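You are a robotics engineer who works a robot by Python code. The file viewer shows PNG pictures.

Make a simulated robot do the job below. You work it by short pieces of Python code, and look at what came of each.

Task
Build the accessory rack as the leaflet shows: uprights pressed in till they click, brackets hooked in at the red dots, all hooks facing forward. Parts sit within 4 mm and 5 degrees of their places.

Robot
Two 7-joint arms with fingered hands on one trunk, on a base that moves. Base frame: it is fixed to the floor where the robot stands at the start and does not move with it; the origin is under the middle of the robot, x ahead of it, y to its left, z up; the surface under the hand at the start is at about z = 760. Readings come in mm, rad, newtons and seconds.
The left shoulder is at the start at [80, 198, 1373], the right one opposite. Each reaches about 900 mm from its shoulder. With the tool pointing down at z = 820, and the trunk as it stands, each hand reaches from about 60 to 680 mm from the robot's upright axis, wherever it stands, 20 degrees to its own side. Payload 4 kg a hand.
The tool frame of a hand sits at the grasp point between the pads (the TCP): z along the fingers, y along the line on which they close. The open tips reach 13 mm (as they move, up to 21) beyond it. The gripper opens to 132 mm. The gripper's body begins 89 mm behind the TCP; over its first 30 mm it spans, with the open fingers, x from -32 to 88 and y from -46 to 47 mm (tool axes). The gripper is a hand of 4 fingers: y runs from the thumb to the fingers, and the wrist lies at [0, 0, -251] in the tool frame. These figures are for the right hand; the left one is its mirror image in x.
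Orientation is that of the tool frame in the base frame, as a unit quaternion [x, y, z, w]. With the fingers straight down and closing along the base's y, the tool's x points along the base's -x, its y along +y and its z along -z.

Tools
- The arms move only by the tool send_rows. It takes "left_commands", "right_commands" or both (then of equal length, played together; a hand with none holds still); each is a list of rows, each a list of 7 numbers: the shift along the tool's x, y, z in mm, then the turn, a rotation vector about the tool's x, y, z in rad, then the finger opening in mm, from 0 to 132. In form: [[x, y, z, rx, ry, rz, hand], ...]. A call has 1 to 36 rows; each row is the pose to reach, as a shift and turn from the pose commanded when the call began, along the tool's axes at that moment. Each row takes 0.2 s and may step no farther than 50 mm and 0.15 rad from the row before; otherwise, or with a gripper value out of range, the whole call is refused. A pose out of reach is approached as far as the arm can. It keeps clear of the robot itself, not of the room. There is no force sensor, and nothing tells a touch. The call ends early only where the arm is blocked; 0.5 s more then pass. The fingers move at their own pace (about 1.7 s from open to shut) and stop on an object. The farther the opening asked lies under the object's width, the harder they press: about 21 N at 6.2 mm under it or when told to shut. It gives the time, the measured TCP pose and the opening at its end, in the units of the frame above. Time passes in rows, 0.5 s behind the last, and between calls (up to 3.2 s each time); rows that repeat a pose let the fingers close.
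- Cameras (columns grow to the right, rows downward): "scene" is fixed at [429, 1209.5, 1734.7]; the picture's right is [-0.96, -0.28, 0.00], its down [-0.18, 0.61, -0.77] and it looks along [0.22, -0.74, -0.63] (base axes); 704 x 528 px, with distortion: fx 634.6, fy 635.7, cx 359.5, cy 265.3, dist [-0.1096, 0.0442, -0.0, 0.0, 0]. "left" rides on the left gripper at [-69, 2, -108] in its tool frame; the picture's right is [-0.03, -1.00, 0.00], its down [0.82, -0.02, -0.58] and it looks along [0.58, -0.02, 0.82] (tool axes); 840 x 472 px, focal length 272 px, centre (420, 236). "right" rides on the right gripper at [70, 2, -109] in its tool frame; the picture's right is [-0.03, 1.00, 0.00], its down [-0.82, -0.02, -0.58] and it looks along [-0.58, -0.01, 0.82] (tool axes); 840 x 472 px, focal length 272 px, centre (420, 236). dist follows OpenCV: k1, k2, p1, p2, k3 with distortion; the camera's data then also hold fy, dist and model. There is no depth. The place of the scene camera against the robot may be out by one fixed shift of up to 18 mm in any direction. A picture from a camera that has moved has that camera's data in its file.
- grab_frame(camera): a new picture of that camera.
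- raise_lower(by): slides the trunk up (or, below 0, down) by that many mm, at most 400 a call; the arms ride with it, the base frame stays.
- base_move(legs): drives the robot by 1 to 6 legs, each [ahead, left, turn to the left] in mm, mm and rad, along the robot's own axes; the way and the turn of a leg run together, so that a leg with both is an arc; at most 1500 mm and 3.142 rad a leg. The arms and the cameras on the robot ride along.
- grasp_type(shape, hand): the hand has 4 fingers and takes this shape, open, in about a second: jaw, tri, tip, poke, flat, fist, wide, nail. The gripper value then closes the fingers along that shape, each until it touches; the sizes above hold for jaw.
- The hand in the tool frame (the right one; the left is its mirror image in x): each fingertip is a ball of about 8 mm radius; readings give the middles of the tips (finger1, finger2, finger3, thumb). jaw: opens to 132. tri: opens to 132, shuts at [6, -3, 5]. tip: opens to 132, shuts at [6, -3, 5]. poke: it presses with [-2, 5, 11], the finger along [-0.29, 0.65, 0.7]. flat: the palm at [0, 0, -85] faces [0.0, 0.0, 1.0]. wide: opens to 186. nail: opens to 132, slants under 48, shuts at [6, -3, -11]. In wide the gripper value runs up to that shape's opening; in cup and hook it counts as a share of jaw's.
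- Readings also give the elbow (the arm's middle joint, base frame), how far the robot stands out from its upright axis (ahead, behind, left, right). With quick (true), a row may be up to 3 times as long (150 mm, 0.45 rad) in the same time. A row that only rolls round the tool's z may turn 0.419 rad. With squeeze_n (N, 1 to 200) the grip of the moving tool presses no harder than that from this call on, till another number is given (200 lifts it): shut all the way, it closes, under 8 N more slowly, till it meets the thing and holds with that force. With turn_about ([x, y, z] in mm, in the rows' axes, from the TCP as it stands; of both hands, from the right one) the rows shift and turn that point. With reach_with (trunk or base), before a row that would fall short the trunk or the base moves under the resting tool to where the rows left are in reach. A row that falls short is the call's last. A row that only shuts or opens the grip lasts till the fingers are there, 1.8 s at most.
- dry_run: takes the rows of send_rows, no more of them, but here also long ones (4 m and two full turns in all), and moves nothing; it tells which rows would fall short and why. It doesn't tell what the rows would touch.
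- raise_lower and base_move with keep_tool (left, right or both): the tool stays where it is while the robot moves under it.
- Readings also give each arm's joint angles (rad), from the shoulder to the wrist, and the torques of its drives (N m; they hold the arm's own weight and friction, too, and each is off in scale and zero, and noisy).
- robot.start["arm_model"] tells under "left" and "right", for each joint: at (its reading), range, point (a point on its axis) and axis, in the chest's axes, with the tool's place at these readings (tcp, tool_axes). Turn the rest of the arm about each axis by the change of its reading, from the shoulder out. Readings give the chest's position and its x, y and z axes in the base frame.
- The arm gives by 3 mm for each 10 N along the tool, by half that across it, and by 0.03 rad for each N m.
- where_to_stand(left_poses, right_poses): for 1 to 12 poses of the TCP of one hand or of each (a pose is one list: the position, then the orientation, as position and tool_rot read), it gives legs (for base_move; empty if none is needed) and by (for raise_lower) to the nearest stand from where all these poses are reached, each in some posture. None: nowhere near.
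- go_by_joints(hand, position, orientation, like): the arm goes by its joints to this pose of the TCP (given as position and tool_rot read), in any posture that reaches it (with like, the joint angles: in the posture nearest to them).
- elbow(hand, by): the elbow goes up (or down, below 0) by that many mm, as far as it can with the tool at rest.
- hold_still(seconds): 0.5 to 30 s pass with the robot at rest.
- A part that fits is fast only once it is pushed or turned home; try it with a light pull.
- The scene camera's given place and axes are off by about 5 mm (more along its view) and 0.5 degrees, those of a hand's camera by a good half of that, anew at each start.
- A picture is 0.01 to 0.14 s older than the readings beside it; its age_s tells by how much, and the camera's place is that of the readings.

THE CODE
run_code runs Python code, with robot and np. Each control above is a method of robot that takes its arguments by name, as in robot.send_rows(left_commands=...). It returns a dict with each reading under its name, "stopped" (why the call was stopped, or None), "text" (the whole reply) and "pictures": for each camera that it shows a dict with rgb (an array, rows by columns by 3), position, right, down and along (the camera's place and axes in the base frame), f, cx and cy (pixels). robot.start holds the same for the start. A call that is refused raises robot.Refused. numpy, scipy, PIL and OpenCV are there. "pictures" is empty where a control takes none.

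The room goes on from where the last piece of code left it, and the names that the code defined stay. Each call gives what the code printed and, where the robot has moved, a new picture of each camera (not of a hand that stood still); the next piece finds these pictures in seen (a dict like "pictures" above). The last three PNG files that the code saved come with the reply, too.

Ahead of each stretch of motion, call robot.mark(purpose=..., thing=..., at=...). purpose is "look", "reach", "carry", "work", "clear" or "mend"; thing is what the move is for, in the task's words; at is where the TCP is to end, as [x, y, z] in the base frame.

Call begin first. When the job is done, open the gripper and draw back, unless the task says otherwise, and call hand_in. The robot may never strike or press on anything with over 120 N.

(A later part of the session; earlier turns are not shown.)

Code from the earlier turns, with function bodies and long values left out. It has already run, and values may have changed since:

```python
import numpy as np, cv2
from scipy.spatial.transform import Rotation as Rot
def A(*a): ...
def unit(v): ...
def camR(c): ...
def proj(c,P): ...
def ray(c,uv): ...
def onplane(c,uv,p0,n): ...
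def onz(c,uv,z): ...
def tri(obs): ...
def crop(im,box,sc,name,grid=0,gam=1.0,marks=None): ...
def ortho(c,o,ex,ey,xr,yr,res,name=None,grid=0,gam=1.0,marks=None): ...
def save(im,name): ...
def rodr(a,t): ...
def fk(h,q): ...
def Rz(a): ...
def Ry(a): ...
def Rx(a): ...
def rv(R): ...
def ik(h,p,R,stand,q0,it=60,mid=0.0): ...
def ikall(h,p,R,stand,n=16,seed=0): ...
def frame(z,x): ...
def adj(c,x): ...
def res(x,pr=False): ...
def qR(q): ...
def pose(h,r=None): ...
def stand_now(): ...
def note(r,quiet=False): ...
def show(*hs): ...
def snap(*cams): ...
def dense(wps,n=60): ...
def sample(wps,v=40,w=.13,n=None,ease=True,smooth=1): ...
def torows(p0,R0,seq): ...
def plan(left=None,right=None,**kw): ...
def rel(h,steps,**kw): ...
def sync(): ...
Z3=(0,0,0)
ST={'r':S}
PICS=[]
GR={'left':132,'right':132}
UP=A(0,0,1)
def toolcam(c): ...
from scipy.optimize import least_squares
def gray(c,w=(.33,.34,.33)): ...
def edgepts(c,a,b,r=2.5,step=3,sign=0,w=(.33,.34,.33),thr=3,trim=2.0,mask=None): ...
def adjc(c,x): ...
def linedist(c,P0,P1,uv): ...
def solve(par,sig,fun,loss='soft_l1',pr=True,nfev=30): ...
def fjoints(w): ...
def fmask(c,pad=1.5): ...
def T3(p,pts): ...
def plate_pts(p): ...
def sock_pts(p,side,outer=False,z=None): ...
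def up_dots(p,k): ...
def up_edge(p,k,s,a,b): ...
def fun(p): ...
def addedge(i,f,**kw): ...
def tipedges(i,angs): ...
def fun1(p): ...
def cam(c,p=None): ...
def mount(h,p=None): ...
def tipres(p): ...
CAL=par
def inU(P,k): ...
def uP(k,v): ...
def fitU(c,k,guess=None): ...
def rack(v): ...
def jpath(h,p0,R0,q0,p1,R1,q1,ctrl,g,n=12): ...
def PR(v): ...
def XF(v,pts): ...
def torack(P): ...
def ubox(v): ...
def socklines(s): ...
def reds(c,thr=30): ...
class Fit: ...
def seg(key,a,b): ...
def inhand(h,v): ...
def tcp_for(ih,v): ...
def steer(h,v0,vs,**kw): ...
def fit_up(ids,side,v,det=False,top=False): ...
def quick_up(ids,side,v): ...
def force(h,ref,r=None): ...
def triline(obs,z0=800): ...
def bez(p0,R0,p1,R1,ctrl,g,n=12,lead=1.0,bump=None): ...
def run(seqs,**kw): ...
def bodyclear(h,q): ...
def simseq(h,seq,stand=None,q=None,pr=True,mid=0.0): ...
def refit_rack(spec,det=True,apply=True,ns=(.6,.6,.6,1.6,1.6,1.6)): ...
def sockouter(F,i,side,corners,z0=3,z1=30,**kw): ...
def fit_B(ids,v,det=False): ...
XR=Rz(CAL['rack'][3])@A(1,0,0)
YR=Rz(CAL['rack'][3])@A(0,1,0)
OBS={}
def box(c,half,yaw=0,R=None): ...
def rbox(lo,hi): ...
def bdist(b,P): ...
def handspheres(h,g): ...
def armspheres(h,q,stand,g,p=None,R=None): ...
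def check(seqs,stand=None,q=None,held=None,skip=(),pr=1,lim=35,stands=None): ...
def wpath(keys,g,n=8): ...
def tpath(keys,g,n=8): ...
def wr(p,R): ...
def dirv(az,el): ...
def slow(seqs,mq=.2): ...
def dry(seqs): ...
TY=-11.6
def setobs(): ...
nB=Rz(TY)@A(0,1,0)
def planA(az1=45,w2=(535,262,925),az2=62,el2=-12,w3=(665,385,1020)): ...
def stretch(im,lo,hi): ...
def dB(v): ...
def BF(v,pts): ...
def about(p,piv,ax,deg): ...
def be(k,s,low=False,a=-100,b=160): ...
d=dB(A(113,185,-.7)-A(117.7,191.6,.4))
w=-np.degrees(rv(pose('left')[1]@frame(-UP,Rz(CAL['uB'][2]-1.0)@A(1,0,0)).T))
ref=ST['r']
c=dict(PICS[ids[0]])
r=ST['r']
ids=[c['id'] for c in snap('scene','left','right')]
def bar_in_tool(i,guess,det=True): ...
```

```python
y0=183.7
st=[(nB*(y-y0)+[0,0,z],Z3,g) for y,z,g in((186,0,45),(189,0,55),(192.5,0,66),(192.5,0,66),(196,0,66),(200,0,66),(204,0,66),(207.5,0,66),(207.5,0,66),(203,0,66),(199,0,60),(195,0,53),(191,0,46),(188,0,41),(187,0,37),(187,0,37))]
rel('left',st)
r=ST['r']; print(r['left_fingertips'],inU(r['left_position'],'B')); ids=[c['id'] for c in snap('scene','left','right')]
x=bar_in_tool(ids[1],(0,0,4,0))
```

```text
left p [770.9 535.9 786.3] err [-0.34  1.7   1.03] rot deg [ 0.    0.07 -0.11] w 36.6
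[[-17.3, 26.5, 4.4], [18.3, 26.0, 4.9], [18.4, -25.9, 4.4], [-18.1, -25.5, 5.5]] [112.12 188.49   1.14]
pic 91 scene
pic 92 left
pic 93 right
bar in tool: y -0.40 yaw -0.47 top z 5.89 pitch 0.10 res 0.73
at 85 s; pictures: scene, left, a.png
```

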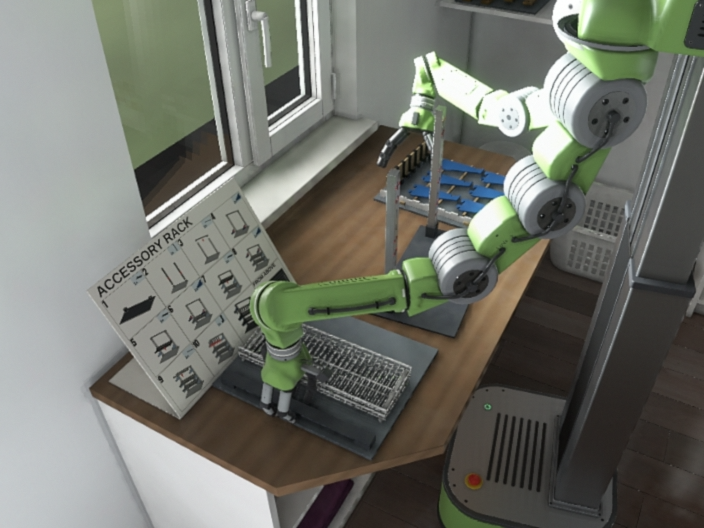

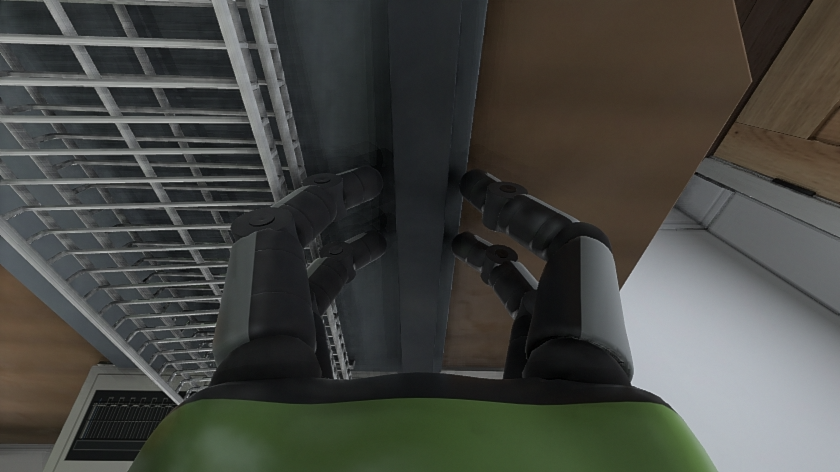

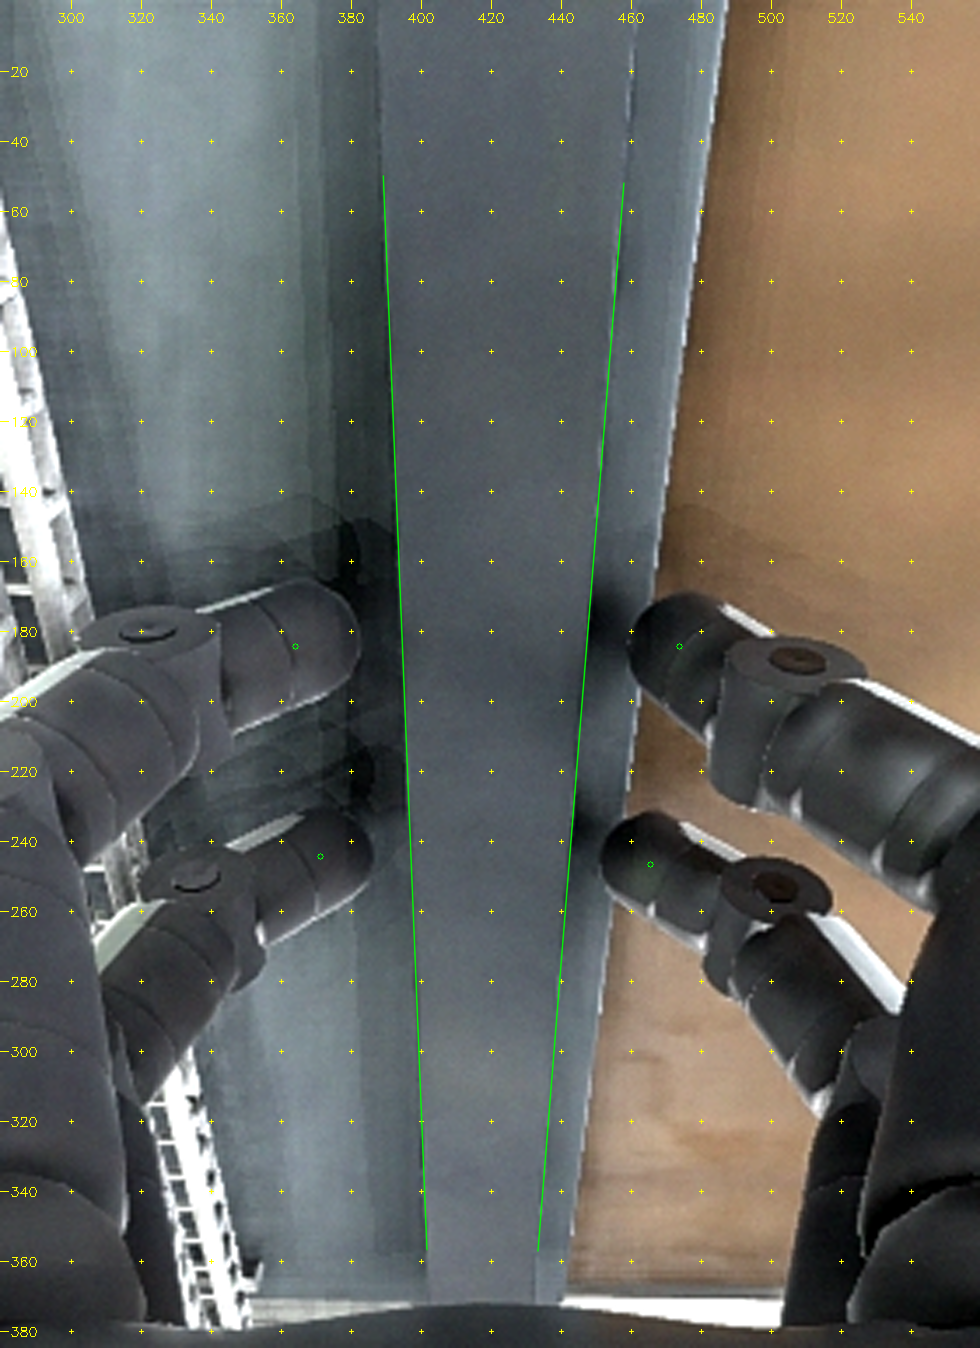

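```python
rel('left',[((0,0,-.8),Z3,37),((0,0,-.8),Z3,0)],squeeze_n=6)
r=ST['r']; print(r['left_fingertips'],inU(r['left_position'],'B'),r['time_s']); ids=[c['id'] for c in snap('scene','left','right')]
x=bar_in_tool(ids[1],(0,0,4,0))
```

```text
left p [770.7 534.5 786.4] err [-0.54  0.3   1.93] rot deg [ 0.    0.07 -0.11] w 21.7
[[-17.9, 18.1, 5.0], [17.4, 18.0, 5.4], [18.1, -20.2, 4.6], [-18.3, -19.3, 4.7]] [112.21 187.07   1.24] 86.0
pic 94 scene
pic 95 left
pic 96 right
bar in tool: y -1.05 yaw -0.48 top z 5.20 pitch 0.24 res 0.67
at 86 s; pictures: scene, left, a.png
```

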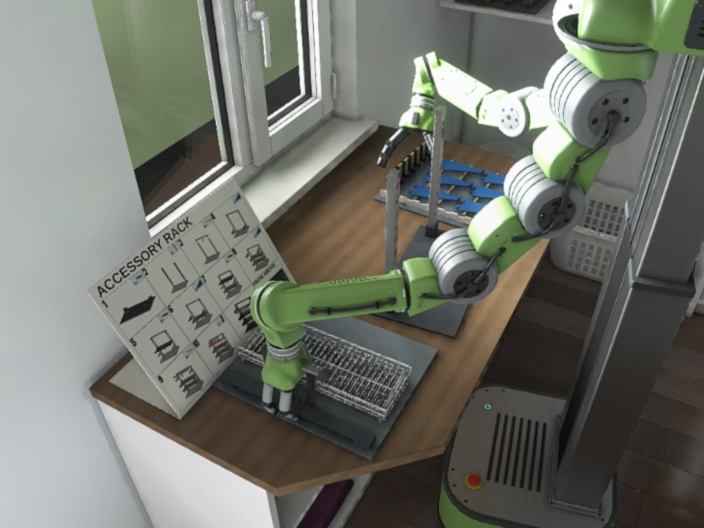

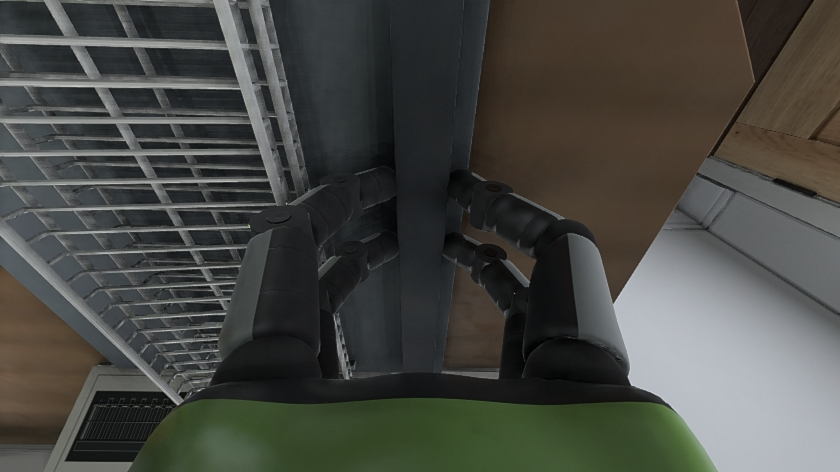

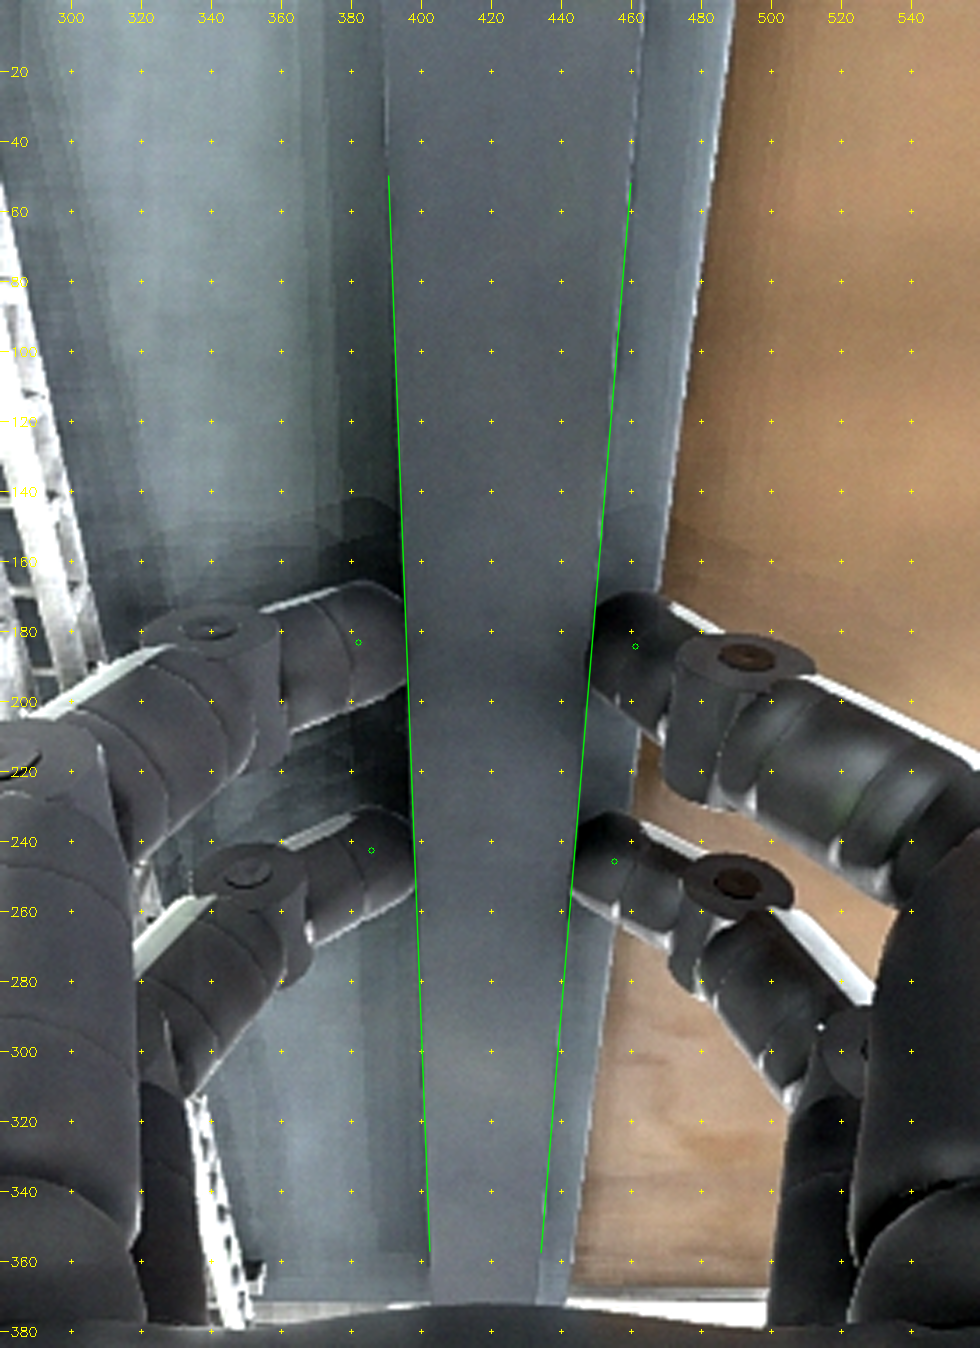

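```python
robot.mark(purpose='carry',thing='top bar',at=rack([0,0,358]).round().tolist())
rel('left',[((0,0,z),Z3,0) for z in(3,9,17,26,36)])
r=ST['r']; print(r['left_fingertips']); ids=[c['id'] for c in snap('scene','left','right')]
x=bar_in_tool(ids[1],(-.5,0,5,0))
c=dict(PICS[ids[0]]); c['rgb']=stretch(c['rgb'],15,110); crop(c,(205,335,395,465),8,'b.png',grid=10)
```

```text
left p [770.8 534.9 821.5] err [-0.44  0.7   1.03] rot deg [ 0.    0.07 -0.11] w 21.8
[[-17.9, 18.1, 5.0], [17.4, 18.0, 5.4], [17.6, -18.8, 4.9], [-18.3, -19.3, 4.7]]
pic 97 scene
pic 98 left
pic 99 right
bar in tool: y -0.65 yaw -0.09 top z 5.07 pitch -1.13 res 0.47
at 87 s; pictures: scene, left, a.png, b.png
```

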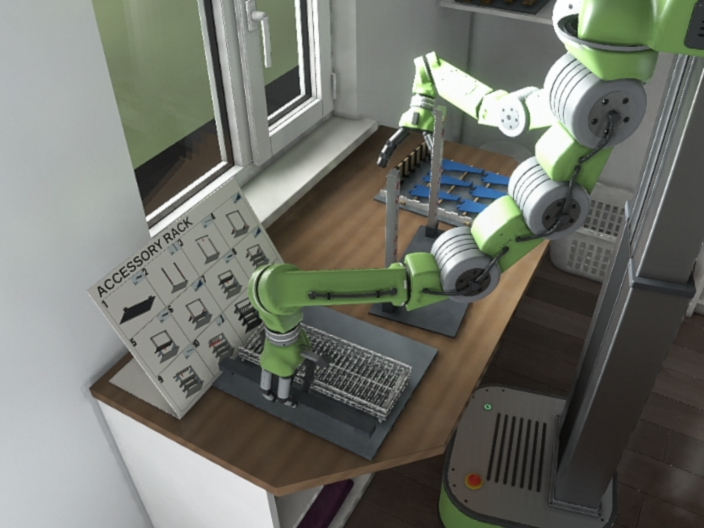

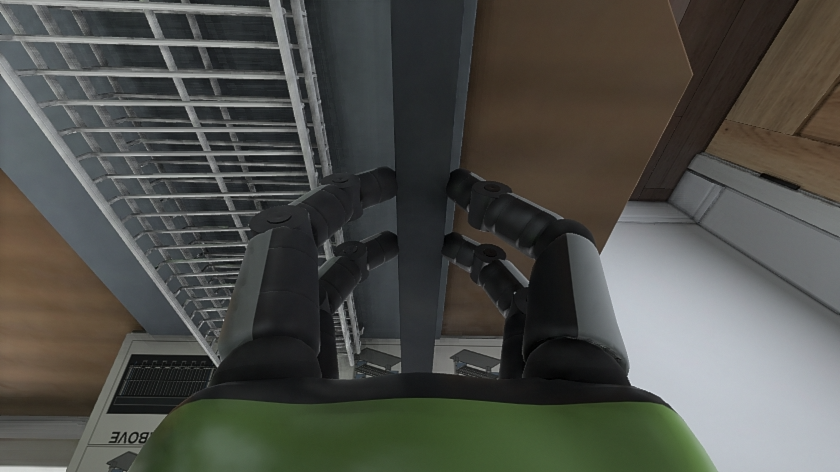

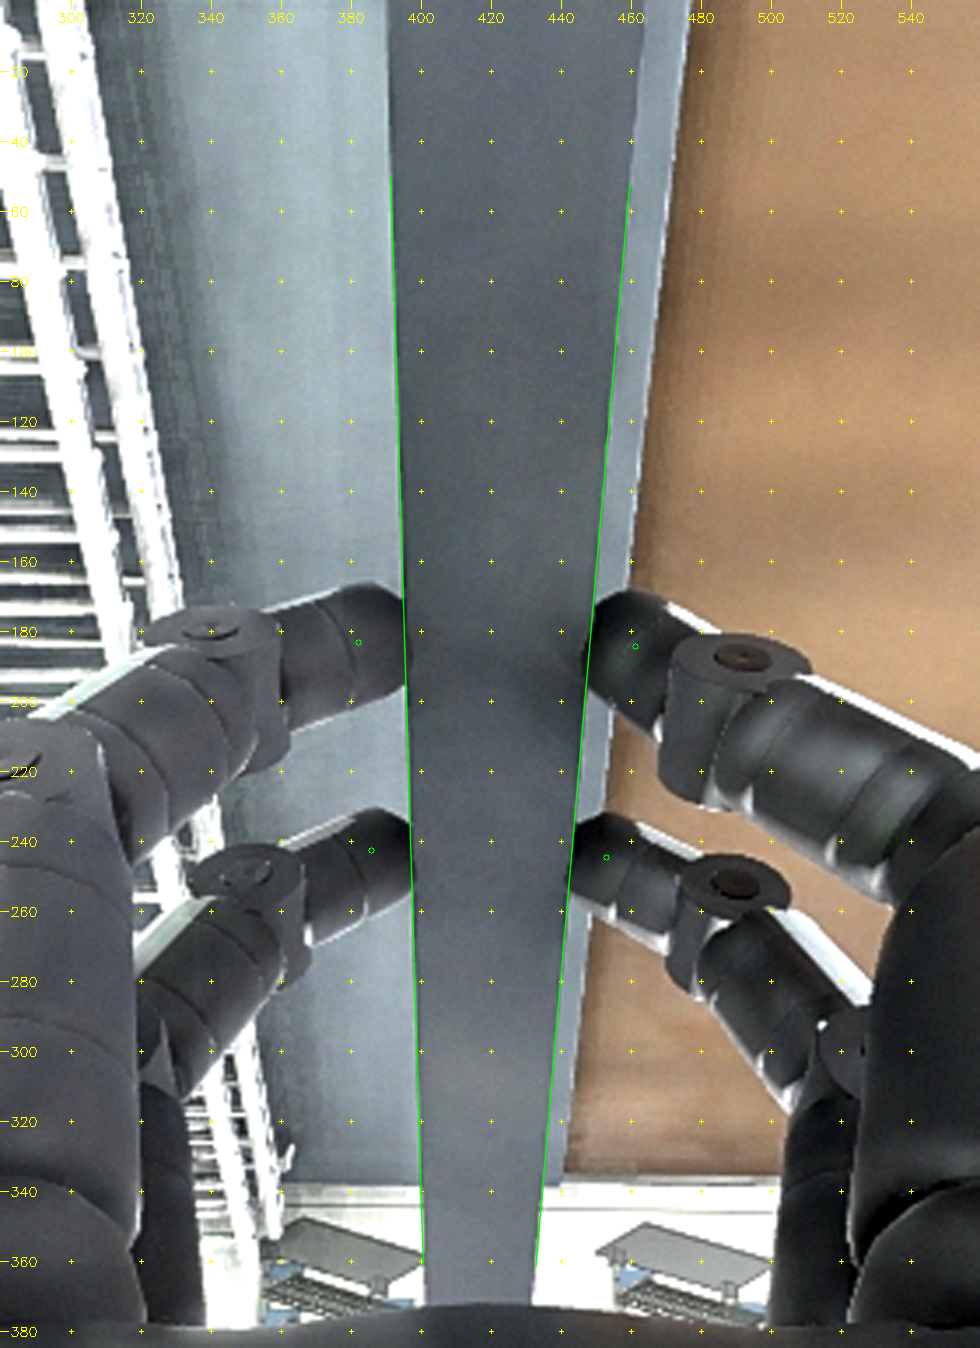

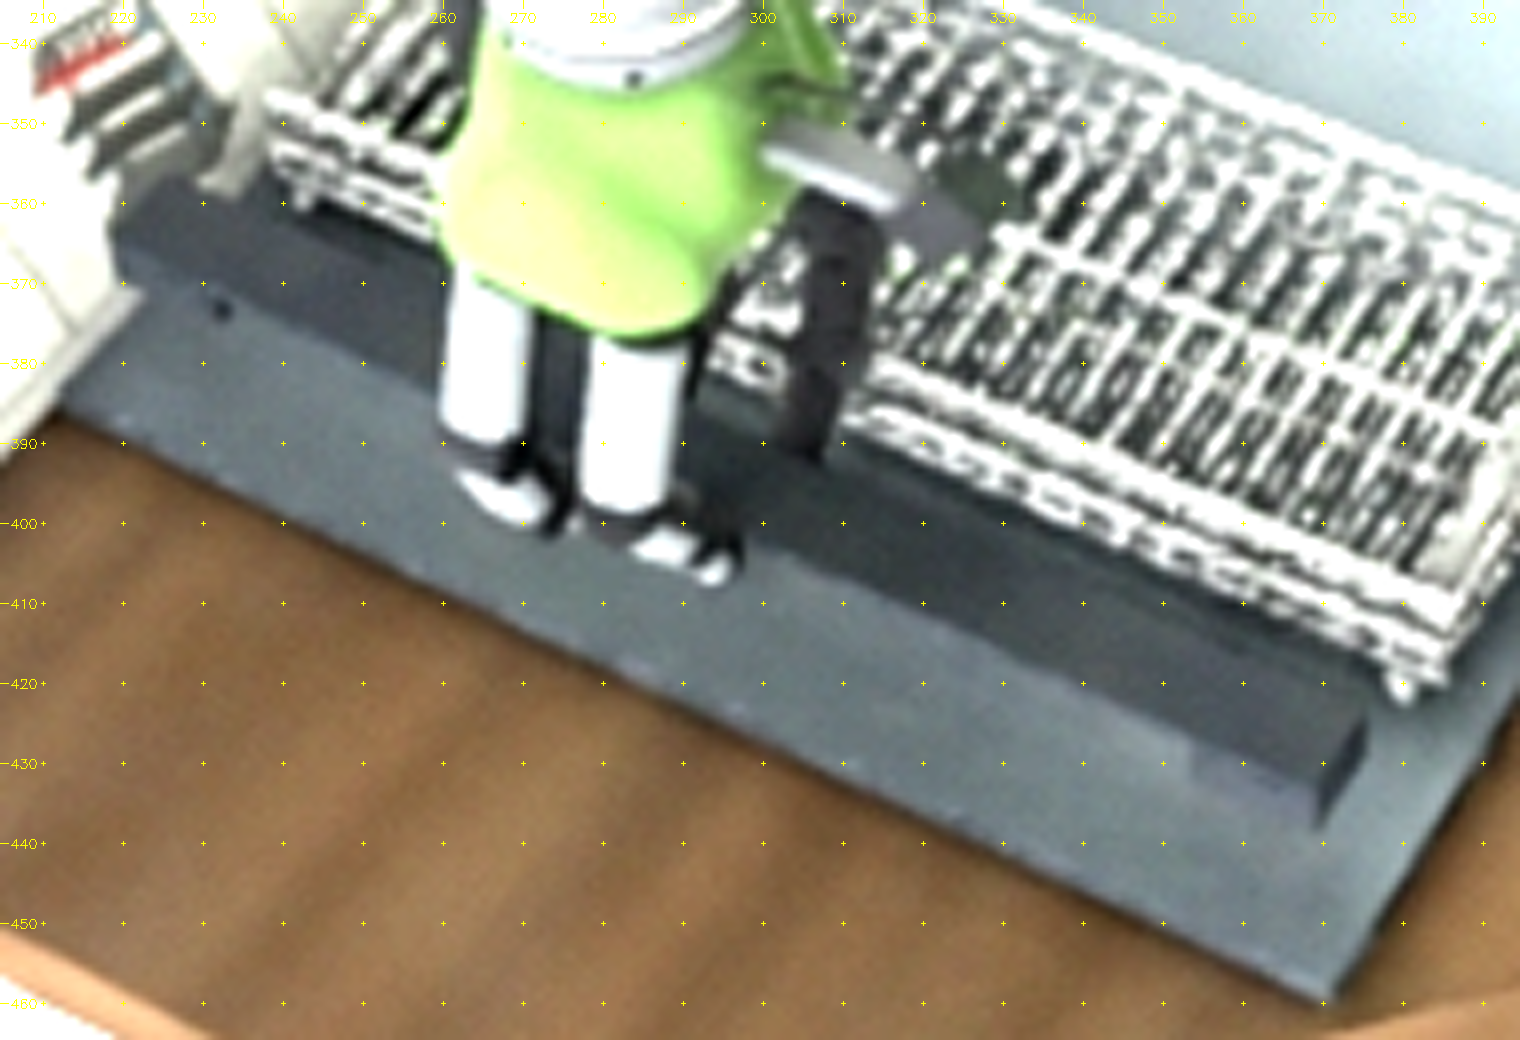

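```python
OBS['shelves']=box(uP('B',[115,78,5]),(172,57,23),TY)
st0=stand_now(); SP=(90,20,0,1427)
HB=np.array([[x,0,10,13] for x in np.linspace(-160,160,17)],float)
check({},stands=[(st0[0]+(SP[0]-st0[0])*s,st0[1]+(SP[1]-st0[1])*s,0,SP[3]) for s in np.linspace(0,1,8)],held={'left':HB},lim=70)
dv=A(SP[0]-st0[0],SP[1]-st0[1],SP[3]-st0[3])
RBar=frame(-UP,-YR); pBar=rack([0,-5,350+9.4+4+5+14])
RC=frame(XR,UP); pC=rack([-85,0,350+15-69])
for h,p,R in(('left',pBar,RBar),('right',pC,RC)):
    for q,pts in ikall(h,p,R,SP): print(h,q,pts[3],bodyclear(h,q))
pl,Rl=pose('left'); pl=pl+dv; pr_,Rr=pose('right'); pr_=pr_+dv
def mk(h,p0,R0,W,**kw): return sample([(p0,R0,GR[h])]+W,**kw)
Wl=tpath([(pl,Rl),(pl+[0,-10,160],Rl),(A(610,310,1175),Rz(-35)@Rl),(pBar+[-8,60,30],Rz(12)@RBar),(pBar,RBar)],0)
qr0=ST['r']['right_joint angles']
Wr=tpath([(pr_,Rr),(A(520,-190,1010),frame(dirv(40,-32),dirv(-50,10))),(A(545,-20,1050),frame(dirv(8,-8),dirv(-80,60))),(pC,RC)],132)
sl=mk('left',pl,Rl,Wl,v=30,w=.09); sr=mk('right',pr_,Rr,Wr,v=35,w=.12); n=max(len(sl),len(sr)); print(len(sl),len(sr))
sq={'left':mk('left',pl,Rl,Wl,v=30,w=.09,n=n),'right':mk('right',pr_,Rr,Wr,v=35,w=.12,n=n)}
check(sq,stand=SP,held={'left':HB},pr=2);
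```

```text
clear: right/finger/upR 45@0; left/held/leaflet 50@0; left/held/shelves 50@3; left/finger/shelves 60@4; arms 254@(5, 'upper', 'upper')
left [-0.32  0.28  1.46  0.17  2.18  2.48 -0.76] [ 363.95  153.18 1330.14] 106.94876890523462
left [-0.32  0.28  1.47  0.16  0.96 -2.47 -1.98] [ 363.7   153.27 1331.44] 107.15605078700435
right [-1.09 -0.31  0.48  1.37  1.15  1.43 -0.38] [ 174.32 -166.89 1107.6 ] 93.30049176076447
right [-1.09  0.04 -0.24  1.8  -1.15 -1.43 -2.77] [ 173.26 -168.96 1087.65] 93.26213340403189
24 26
0 left [590.43 422.61 902.49] q [0.45 0.22 0.4  1.09 2.41 2.12 0.18] 0.0 134
0 right [ 532.18 -283.45  968.56] q [ 0.62 -0.17  0.96  0.91  2.68  2.56 -1.48] 0.0 70
1 left [590.19 421.96 929.8 ] q [0.45 0.19 0.47 1.12 2.34 2.24 0.11] 0.0 130
1 right [ 530.22 -276.74  972.28] q [ 0.63 -0.25  0.97  1.02  2.75  2.5  -1.51] 0.0 57
2 left [590.02 421.03 957.1 ] q [0.45 0.17 0.54 1.14 2.26 2.36 0.04] 0.0 127
2 right [ 528.34 -270.01  975.94] q [ 0.64 -0.32  0.97  1.11  2.83  2.43 -1.54] 0.0 45
3 left [589.96 419.56 984.37] q [ 0.45  0.15  0.63  1.13  2.17  2.48 -0.04] 0.0 123
3 right [ 526.58 -263.15  979.58] q [ 0.65 -0.23  0.66  1.44  2.83  2.5  -1.63] 0.0 60
4 left [ 590.11  417.21 1011.57] q [ 0.44  0.13  0.73  1.11  2.08  2.6  -0.13] 0.0 120
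4 right [ 524.95 -256.02  983.21] q [ 0.66  0.1  -0.08  1.96  2.83  2.57 -1.71] 0.0 114
5 left [ 590.57  413.49 1038.59] q [ 0.43  0.1   0.85  1.06  1.98  2.71 -0.23] 0.0 115
5 right [ 523.48 -248.49  986.88] q [ 0.67  0.04 -0.02  2.02  2.83  2.62 -1.8 ] 26.3 104
6 left [ 591.5   407.7  1065.19] q [ 0.42  0.07  0.99  0.98  1.89  2.81 -0.34] 0.0 110
6 right [ 522.18 -240.47  990.61] q [ 0.68  0.02 -0.02  2.1   2.83  2.67 -1.9 ] 50.5 101
7 left [ 593.06  399.14 1090.58] q [ 0.4   0.03  1.18  0.84  1.87  2.83 -0.39] 0.0 103
7 right [ 521.1  -231.73  994.44] q [ 0.69  0.02 -0.02  2.27  2.83  2.79 -1.94] 97.2 101
8 left [ 595.17  388.06 1112.93] q [ 0.38  0.01  1.33  0.71  1.87  2.83 -0.44] 0.0 98
8 right [ 520.31 -221.99  998.44] q [ 0.68  0.02 -0.02  2.34  2.83  2.83 -1.99] 126.4 100
9 left [ 597.57  375.72 1130.61] q [ 0.35 -0.    1.45  0.61  1.87  2.83 -0.5 ] 0.0 96
9 right [ 519.89 -210.97 1002.63] q [ 0.66  0.01 -0.02  2.35  2.83  2.83 -2.01] 150.7 100
10 left [ 600.08  362.85 1143.98] q [ 0.32 -0.    1.53  0.53  1.87  2.83 -0.55] 0.0 94
10 right [ 519.92 -198.38 1007.08] q [ 0.63  0.01 -0.02  2.35  2.83  2.83 -2.01] 179.1 99
11 left [ 602.68  349.33 1154.52] q [ 0.29 -0.    1.59  0.47  1.87  2.83 -0.61] 0.0 94
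11 right [ 520.52 -183.93 1011.8 ] q [ 0.59  0.   -0.02  2.35  2.83  2.83 -1.99] 212.5 99
12 left [ 605.41  334.92 1163.27] q [ 0.26  0.    1.63  0.42  1.87  2.83 -0.66] 0.7 94
12 right [ 521.77 -167.5  1016.76] q [ 0.55 -0.   -0.02  2.36  2.83  2.83 -1.94] 251.7 98
13 left [ 608.3   319.26 1170.8 ] q [ 0.23  0.03  1.63  0.4   1.87  2.83 -0.7 ] 6.5 96
13 right [ 523.68 -149.25 1021.88] q [ 0.5   0.   -0.02  2.36  2.83  2.83 -1.87] 296.5 99
14 left [ 611.4   301.95 1177.44] q [ 0.19  0.05  1.63  0.37  1.87  2.83 -0.75] 11.0 98
14 right [ 526.2  -129.52 1027.03] q [-0.32 -1.12  0.74  1.82  2.83  0.27 -0.42] 118.7 55
15 left [ 614.76  282.59 1183.25] q [ 0.14  0.07  1.63  0.35  1.87  2.83 -0.78] 14.1 99
15 right [ 529.25 -108.7  1032.1 ] q [-0.31 -1.12  0.79  1.76  2.83  0.18 -0.45] 79.7 55
16 left [ 618.38  261.05 1188.02] q [ 0.09  0.1   1.63  0.33  1.87  2.83 -0.82] 15.5 100
16 right [ 532.74  -87.17 1036.97] q [-0.31 -1.12  0.83  1.7   2.83  0.11 -0.49] 38.6 54
17 left [ 622.22  237.49 1191.39] q [ 0.04  0.12  1.63  0.3   1.87  2.83 -0.85] 15.0 101
17 right [ 536.54  -65.35 1041.55] q [-0.32 -1.04  0.75  1.73  2.69  0.12 -0.43] 0.0 56
18 left [ 626.2   212.26 1192.92] q [-0.01  0.14  1.63  0.29  1.87  2.83 -0.87] 12.2 101
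18 right [ 540.52  -43.65 1045.73] q [-0.56 -0.66  0.16  2.06  1.92  0.45  0.1 ] 0.0 76
19 left [ 630.24  185.94 1192.16] q [-0.07  0.15  1.63  0.28  1.87  2.83 -0.9 ] 7.1 99
19 right [ 544.55  -22.51 1049.45] q [-0.74 -0.57  0.12  2.03  1.66  0.71  0.13] 0.0 87
20 left [ 634.19  159.34 1188.74] q [-0.13  0.15  1.62  0.28  1.87  2.83 -0.92] 0.0 97
20 right [ 548.53   -2.24 1052.66] q [-0.86 -0.49  0.13  1.96  1.52  0.92  0.03] 0.0 91
21 left [ 637.94  133.26 1182.47] q [-0.18  0.18  1.56  0.3   1.9   2.81 -0.93] 0.0 99
21 right [ 552.41   17.1  1055.4 ] q [-0.95 -0.41  0.14  1.88  1.43  1.08 -0.09] 0.1 93
22 left [ 641.4   108.3  1173.46] q [-0.23  0.21  1.49  0.34  1.93  2.77 -0.93] 0.0 101
22 right [ 556.2    35.71 1057.79] q [-1.01 -0.33  0.14  1.8   1.34  1.22 -0.21] 0.0 94
23 left [ 644.41   85.94 1163.09] q [-0.27  0.23  1.42  0.37  1.97  2.73 -0.93] 0.0 103
23 right [ 559.73   52.79 1059.84] q [-1.05 -0.25  0.14  1.71  1.26  1.32 -0.32] 0.0 93
24 left [ 646.9    67.09 1153.15] q [-0.31  0.26  1.35  0.4   2.    2.69 -0.92] 0.0 105
24 right [ 562.78   67.5  1061.53] q [-1.08 -0.18  0.14  1.64  1.2   1.4  -0.4 ] 0.0 94
25 left [ 647.96   59.06 1148.64] q [-0.32  0.27  1.31  0.41  2.01  2.68 -0.92] 0.0 106
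25 right [ 564.1    73.82 1062.24] q [-1.09 -0.15  0.13  1.6   1.17  1.43 -0.43] 0.0 93
left rows 26 {'err': 15.53, 'dq': 0.18, 'q6': 2.12, 'lim': 0.03} q [-0.32  0.27  1.31  0.41  2.01  2.68 -0.92]
right rows 26 {'err': 296.47, 'dq': 2.57, 'q6': 0.11, 'lim': 0.03} q [-1.09 -0.15  0.13  1.6   1.17  1.43 -0.43]
  clear: left/held/upR 9@25; left/held/upL 9@25; right/column 45@2; arms 77@(23, 'finger', 'finger'); left/column 93@12
at 87 s; pictures: none, as the robot has not moved
```

```python
def jwps(h,stand,qs,g,ends=None,n=10):
    """waypoints from a spline through joint postures; ends=(start pose,end pose) removes the model's offset"""
    from scipy.interpolate import CubicSpline
    qs=np.array(qs,float); s=np.r_[0,np.cumsum(np.abs(np.diff(qs,axis=0)).max(1))]; cs=CubicSpline(s,qs,bc_type='natural'); C=Rz(stand[2]); o=A(stand[0],stand[1],stand[3])
    def P(q): t,T,_,_=fk(h,q); return C@t+o,C@T
    a,b=P(qs[0]),P(qs[-1]); ends=ends or (a,b); out=[]
    for u in np.linspace(0,1,n*(len(qs)-1)+1)[1:]:
        p,R=P(cs(u*s[-1])); p=p+(ends[0][0]-a[0])*(1-u)+(ends[1][0]-b[0])*u; R=Rot.from_rotvec(rv(ends[0][1]@a[1].T)*(1-u)+rv(ends[1][1]@b[1].T)*u).as_matrix()@R; out.append((p,R,g))
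    return out
qC=ik('right',pC,RC,SP,[-1.09,-.4,.7,1.2,1.15,1.43,-.38])[0]
qm=(A(qr0)+qC)/2+[0,-.15,.1,.15,0,0,0]
Wr=jwps('right',SP,[qr0,qm,qC],132,((pr_,Rr),(pC,RC)),n=14)
Wl=tpath([(pl,Rl),(pl+[35,-5,130],Rz(-8)@Rl),(A(670,345,1135),Rz(-45)@Rl),(A(672,200,1156),Rz(15)@RBar),(pBar,RBar)],0)
sl=mk('left',pl,Rl,Wl,v=30,w=.09); sr=mk('right',pr_,Rr,Wr,v=40,w=.13); n=max(len(sl),len(sr)); print(len(sl),len(sr))
sq={'left':mk('left',pl,Rl,Wl,v=30,w=.09,n=n),'right':mk('right',pr_,Rr,Wr,v=40,w=.13,n=n)}
check(sq,stand=SP,held={'left':HB}); print(np.array([np.r_[a[0],b[0]] for a,b in zip(sq['left'],sq['right'])]))
```

```text
24 23
left rows 24 {'err': 0.0, 'dq': 0.12, 'q6': 2.12, 'lim': 0.07} q [-0.32  0.28  1.24  0.52  1.92  2.78 -1.02]
right rows 24 {'err': 0.01, 'dq': 0.08, 'q6': 1.43, 'lim': 0.26} q [-1.09 -0.41  0.68  1.22  1.13  1.43 -0.33]
  clear: right/finger/upR -17@15; left/held/upL 9@23; left/held/upR 9@23; right/column 25@7; left/finger/upL 25@16; arms 66@(21, 'finger', 'finger'); left/column 107@23
[[ 594.92  422.83  902.96  531.01 -280.99  956.14]
 [ 602.21  422.48  931.03  527.2  -272.43  941.86]
 [ 609.63  421.74  959.05  523.89 -265.55  929.85]
 [ 617.3   420.26  986.97  521.52 -260.5   920.76]
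 [ 625.37  417.5  1014.66  520.51 -256.75  914.62]
 [ 633.71  412.96 1041.14  521.17 -253.79  911.5 ]
 [ 641.56  406.71 1064.16  523.59 -251.    911.19]
 [ 648.31  399.18 1082.53  527.75 -247.71  913.42]
 [ 654.09  390.51 1097.29  533.61 -243.31  918.02]
 [ 659.17  380.49 1109.69  540.93 -237.24  924.67]
 [ 663.65  368.71 1120.26  549.34 -229.08  932.92]
 [ 667.57  354.58 1129.38  558.46 -218.36  942.47]
 [ 670.91  337.35 1137.33  567.83 -204.71  953.03]
 [ 673.52  316.04 1144.11  576.91 -188.05  964.3 ]
 [ 675.09  290.52 1149.45  585.18 -168.45  976.01]
 [ 675.41  262.41 1153.08  592.06 -145.87  987.93]
 [ 674.4   233.56 1155.07  596.98 -120.41  999.85]
 [ 672.15  204.68 1155.74  599.47  -92.4  1011.54]
 [ 668.8   175.89 1155.43  599.19  -62.29 1022.83]
 [ 664.52  147.23 1154.4   595.81  -30.49 1033.57]
 [ 659.56  118.7  1152.84  589.05    2.54 1043.61]
 [ 654.51   92.04 1151.07  579.62   34.19 1052.33]
 [ 649.96   68.98 1149.39  569.24   61.87 1059.37]
 [ 647.96   59.06 1148.64  564.1    73.82 1062.24]]
at 87 s; pictures: none, as the robot has not moved
```

```python
SP=(55,15,0,1427); dv=A(SP[0]-st0[0],SP[1]-st0[1],SP[3]-st0[3])
def barplans(pl,Rl,pr_,Rr,qr0,stand):
    qC=ik('right',pC,RC,stand,[-1.09,-.4,.7,1.2,1.15,1.43,-.38])[0]
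    Wj=jwps('right',stand,[qr0,qC],132,((pr_,Rr),(pC,RC)),n=16)
    Wp=tpath([(pr_,Rr),(A(505,-170,975),Rr),(A(535,-20,1025),Rr),(pC,Rr)],132,n=16)
    Wr=[(Wp[3*k+2][0],Wj[k][1],132) for k in range(16)]
    Wl=tpath([(pl,Rl),(pl+[45,-5,130],Rz(-8)@Rl),(A(660,345,1135),Rz(-45)@Rl),(A(668,200,1156),Rz(15)@RBar),(pBar,RBar)],0)
    sl=mk('left',pl,Rl,Wl,v=30,w=.09); sr=mk('right',pr_,Rr,Wr,v=40,w=.13); n=max(len(sl),len(sr))
    return {'left':mk('left',pl,Rl,Wl,v=30,w=.09,n=n),'right':mk('right',pr_,Rr,Wr,v=40,w=.13,n=n)}
sq=barplans(pose('left')[0]+dv,Rl,pose('right')[0]+dv,Rr,qr0,SP)
check(sq,stand=SP,held={'left':HB},lim=50);
check({},stands=[(st0[0]+(SP[0]-st0[0])*s,st0[1]+(SP[1]-st0[1])*s,0,SP[3]) for s in np.linspace(0,1,12)],held={'left':HB},lim=70);
```

```text
left rows 24 {'err': 0.0, 'dq': 0.11, 'q6': 2.11, 'lim': 0.14} q [-0.29  0.47  1.03  0.51  1.99  2.7  -0.98]
right rows 24 {'err': 0.02, 'dq': 0.14, 'q6': 1.33, 'lim': 0.26} q [-1.01 -0.39  0.83  1.01  1.14  1.33 -0.24]
  clear: left/held/upL 9@23; left/held/upR 9@23; right/finger/upR 22@11; left/finger/upL 25@16; right/column 35@5; arms 64@(15, 'elbow', 'wrist'); left/column 134@23
  clear: right/finger/upR 45@0; left/held/leaflet 50@0; left/held/shelves 50@4; left/finger/shelves 60@5; arms 254@(2, 'upper', 'upper')
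at 87 s; pictures: none, as the robot has not moved
```

```python
print(ST['r']['trunk travel left (down, up)'])
note(robot.raise_lower(by=min(64,ST['r']['trunk travel left (down, up)'][1]-3)))
st=stand_now(); note(robot.base_move(legs=[[SP[0]-st[0],SP[1]-st[1],0]])); sync(); show()
print(ST['r']['left_fingertips']); ids=[c['id'] for c in snap('scene','left','right')]
x=bar_in_tool(ids[1],(-.5,0,5,-1.2))
sq=barplans(*pose('left'),*pose('right'),ST['r']['right_joint angles'],stand_now()); check(sq,held={'left':HB}); dry(sq)
```

```text
[-772.0, 68.0]
left p [555.1 418.7 888.4] x [0.9775, -0.2109, -0.0055] z [-0.0064, -0.0033, -1.0] w 22.2 q [0.45 0.24 0.37 1.07 2.44 2.07 0.21] elb [278.9, 286.8, 1142.5]
right p [ 499.8 -290.7  967.3] x [-0.0556, -0.8173, -0.5736] z [0.0398, 0.5722, -0.8192] w 131.8 q [ 0.62 -0.12  0.96  0.84  2.64  2.6  -1.46] elb [236.7, -256.1, 1171.8]
t 91.2 stand [  53.8   14.6    0.1 1424.2]
[[-17.9, 18.1, 5.0], [17.4, 18.0, 5.4], [17.6, -18.8, 4.9], [-17.9, -17.8, 4.6]]
pic 100 scene
pic 101 left
pic 102 right
bar in tool: y -0.39 yaw -0.38 top z 4.42 pitch -1.18 res 0.44
left rows 24 {'err': 0.0, 'dq': 0.11, 'q6': 2.13, 'lim': 0.14} q [-0.29  0.48  1.04  0.5   1.99  2.7  -0.98]
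right rows 24 {'err': 0.02, 'dq': 0.14, 'q6': 1.33, 'lim': 0.25} q [-1.   -0.4   0.84  1.01  1.14  1.33 -0.24]
  clear: left/held/upL 9@23; left/held/upR 9@23; right/finger/upR 22@11; left/finger/upL 25@16; right/column 35@5; arms 64@(15, 'elbow', 'wrist'); left/column 136@23
DRY ['every row is in reach']
at 91 s; pictures: scene, right, left, a.png
```

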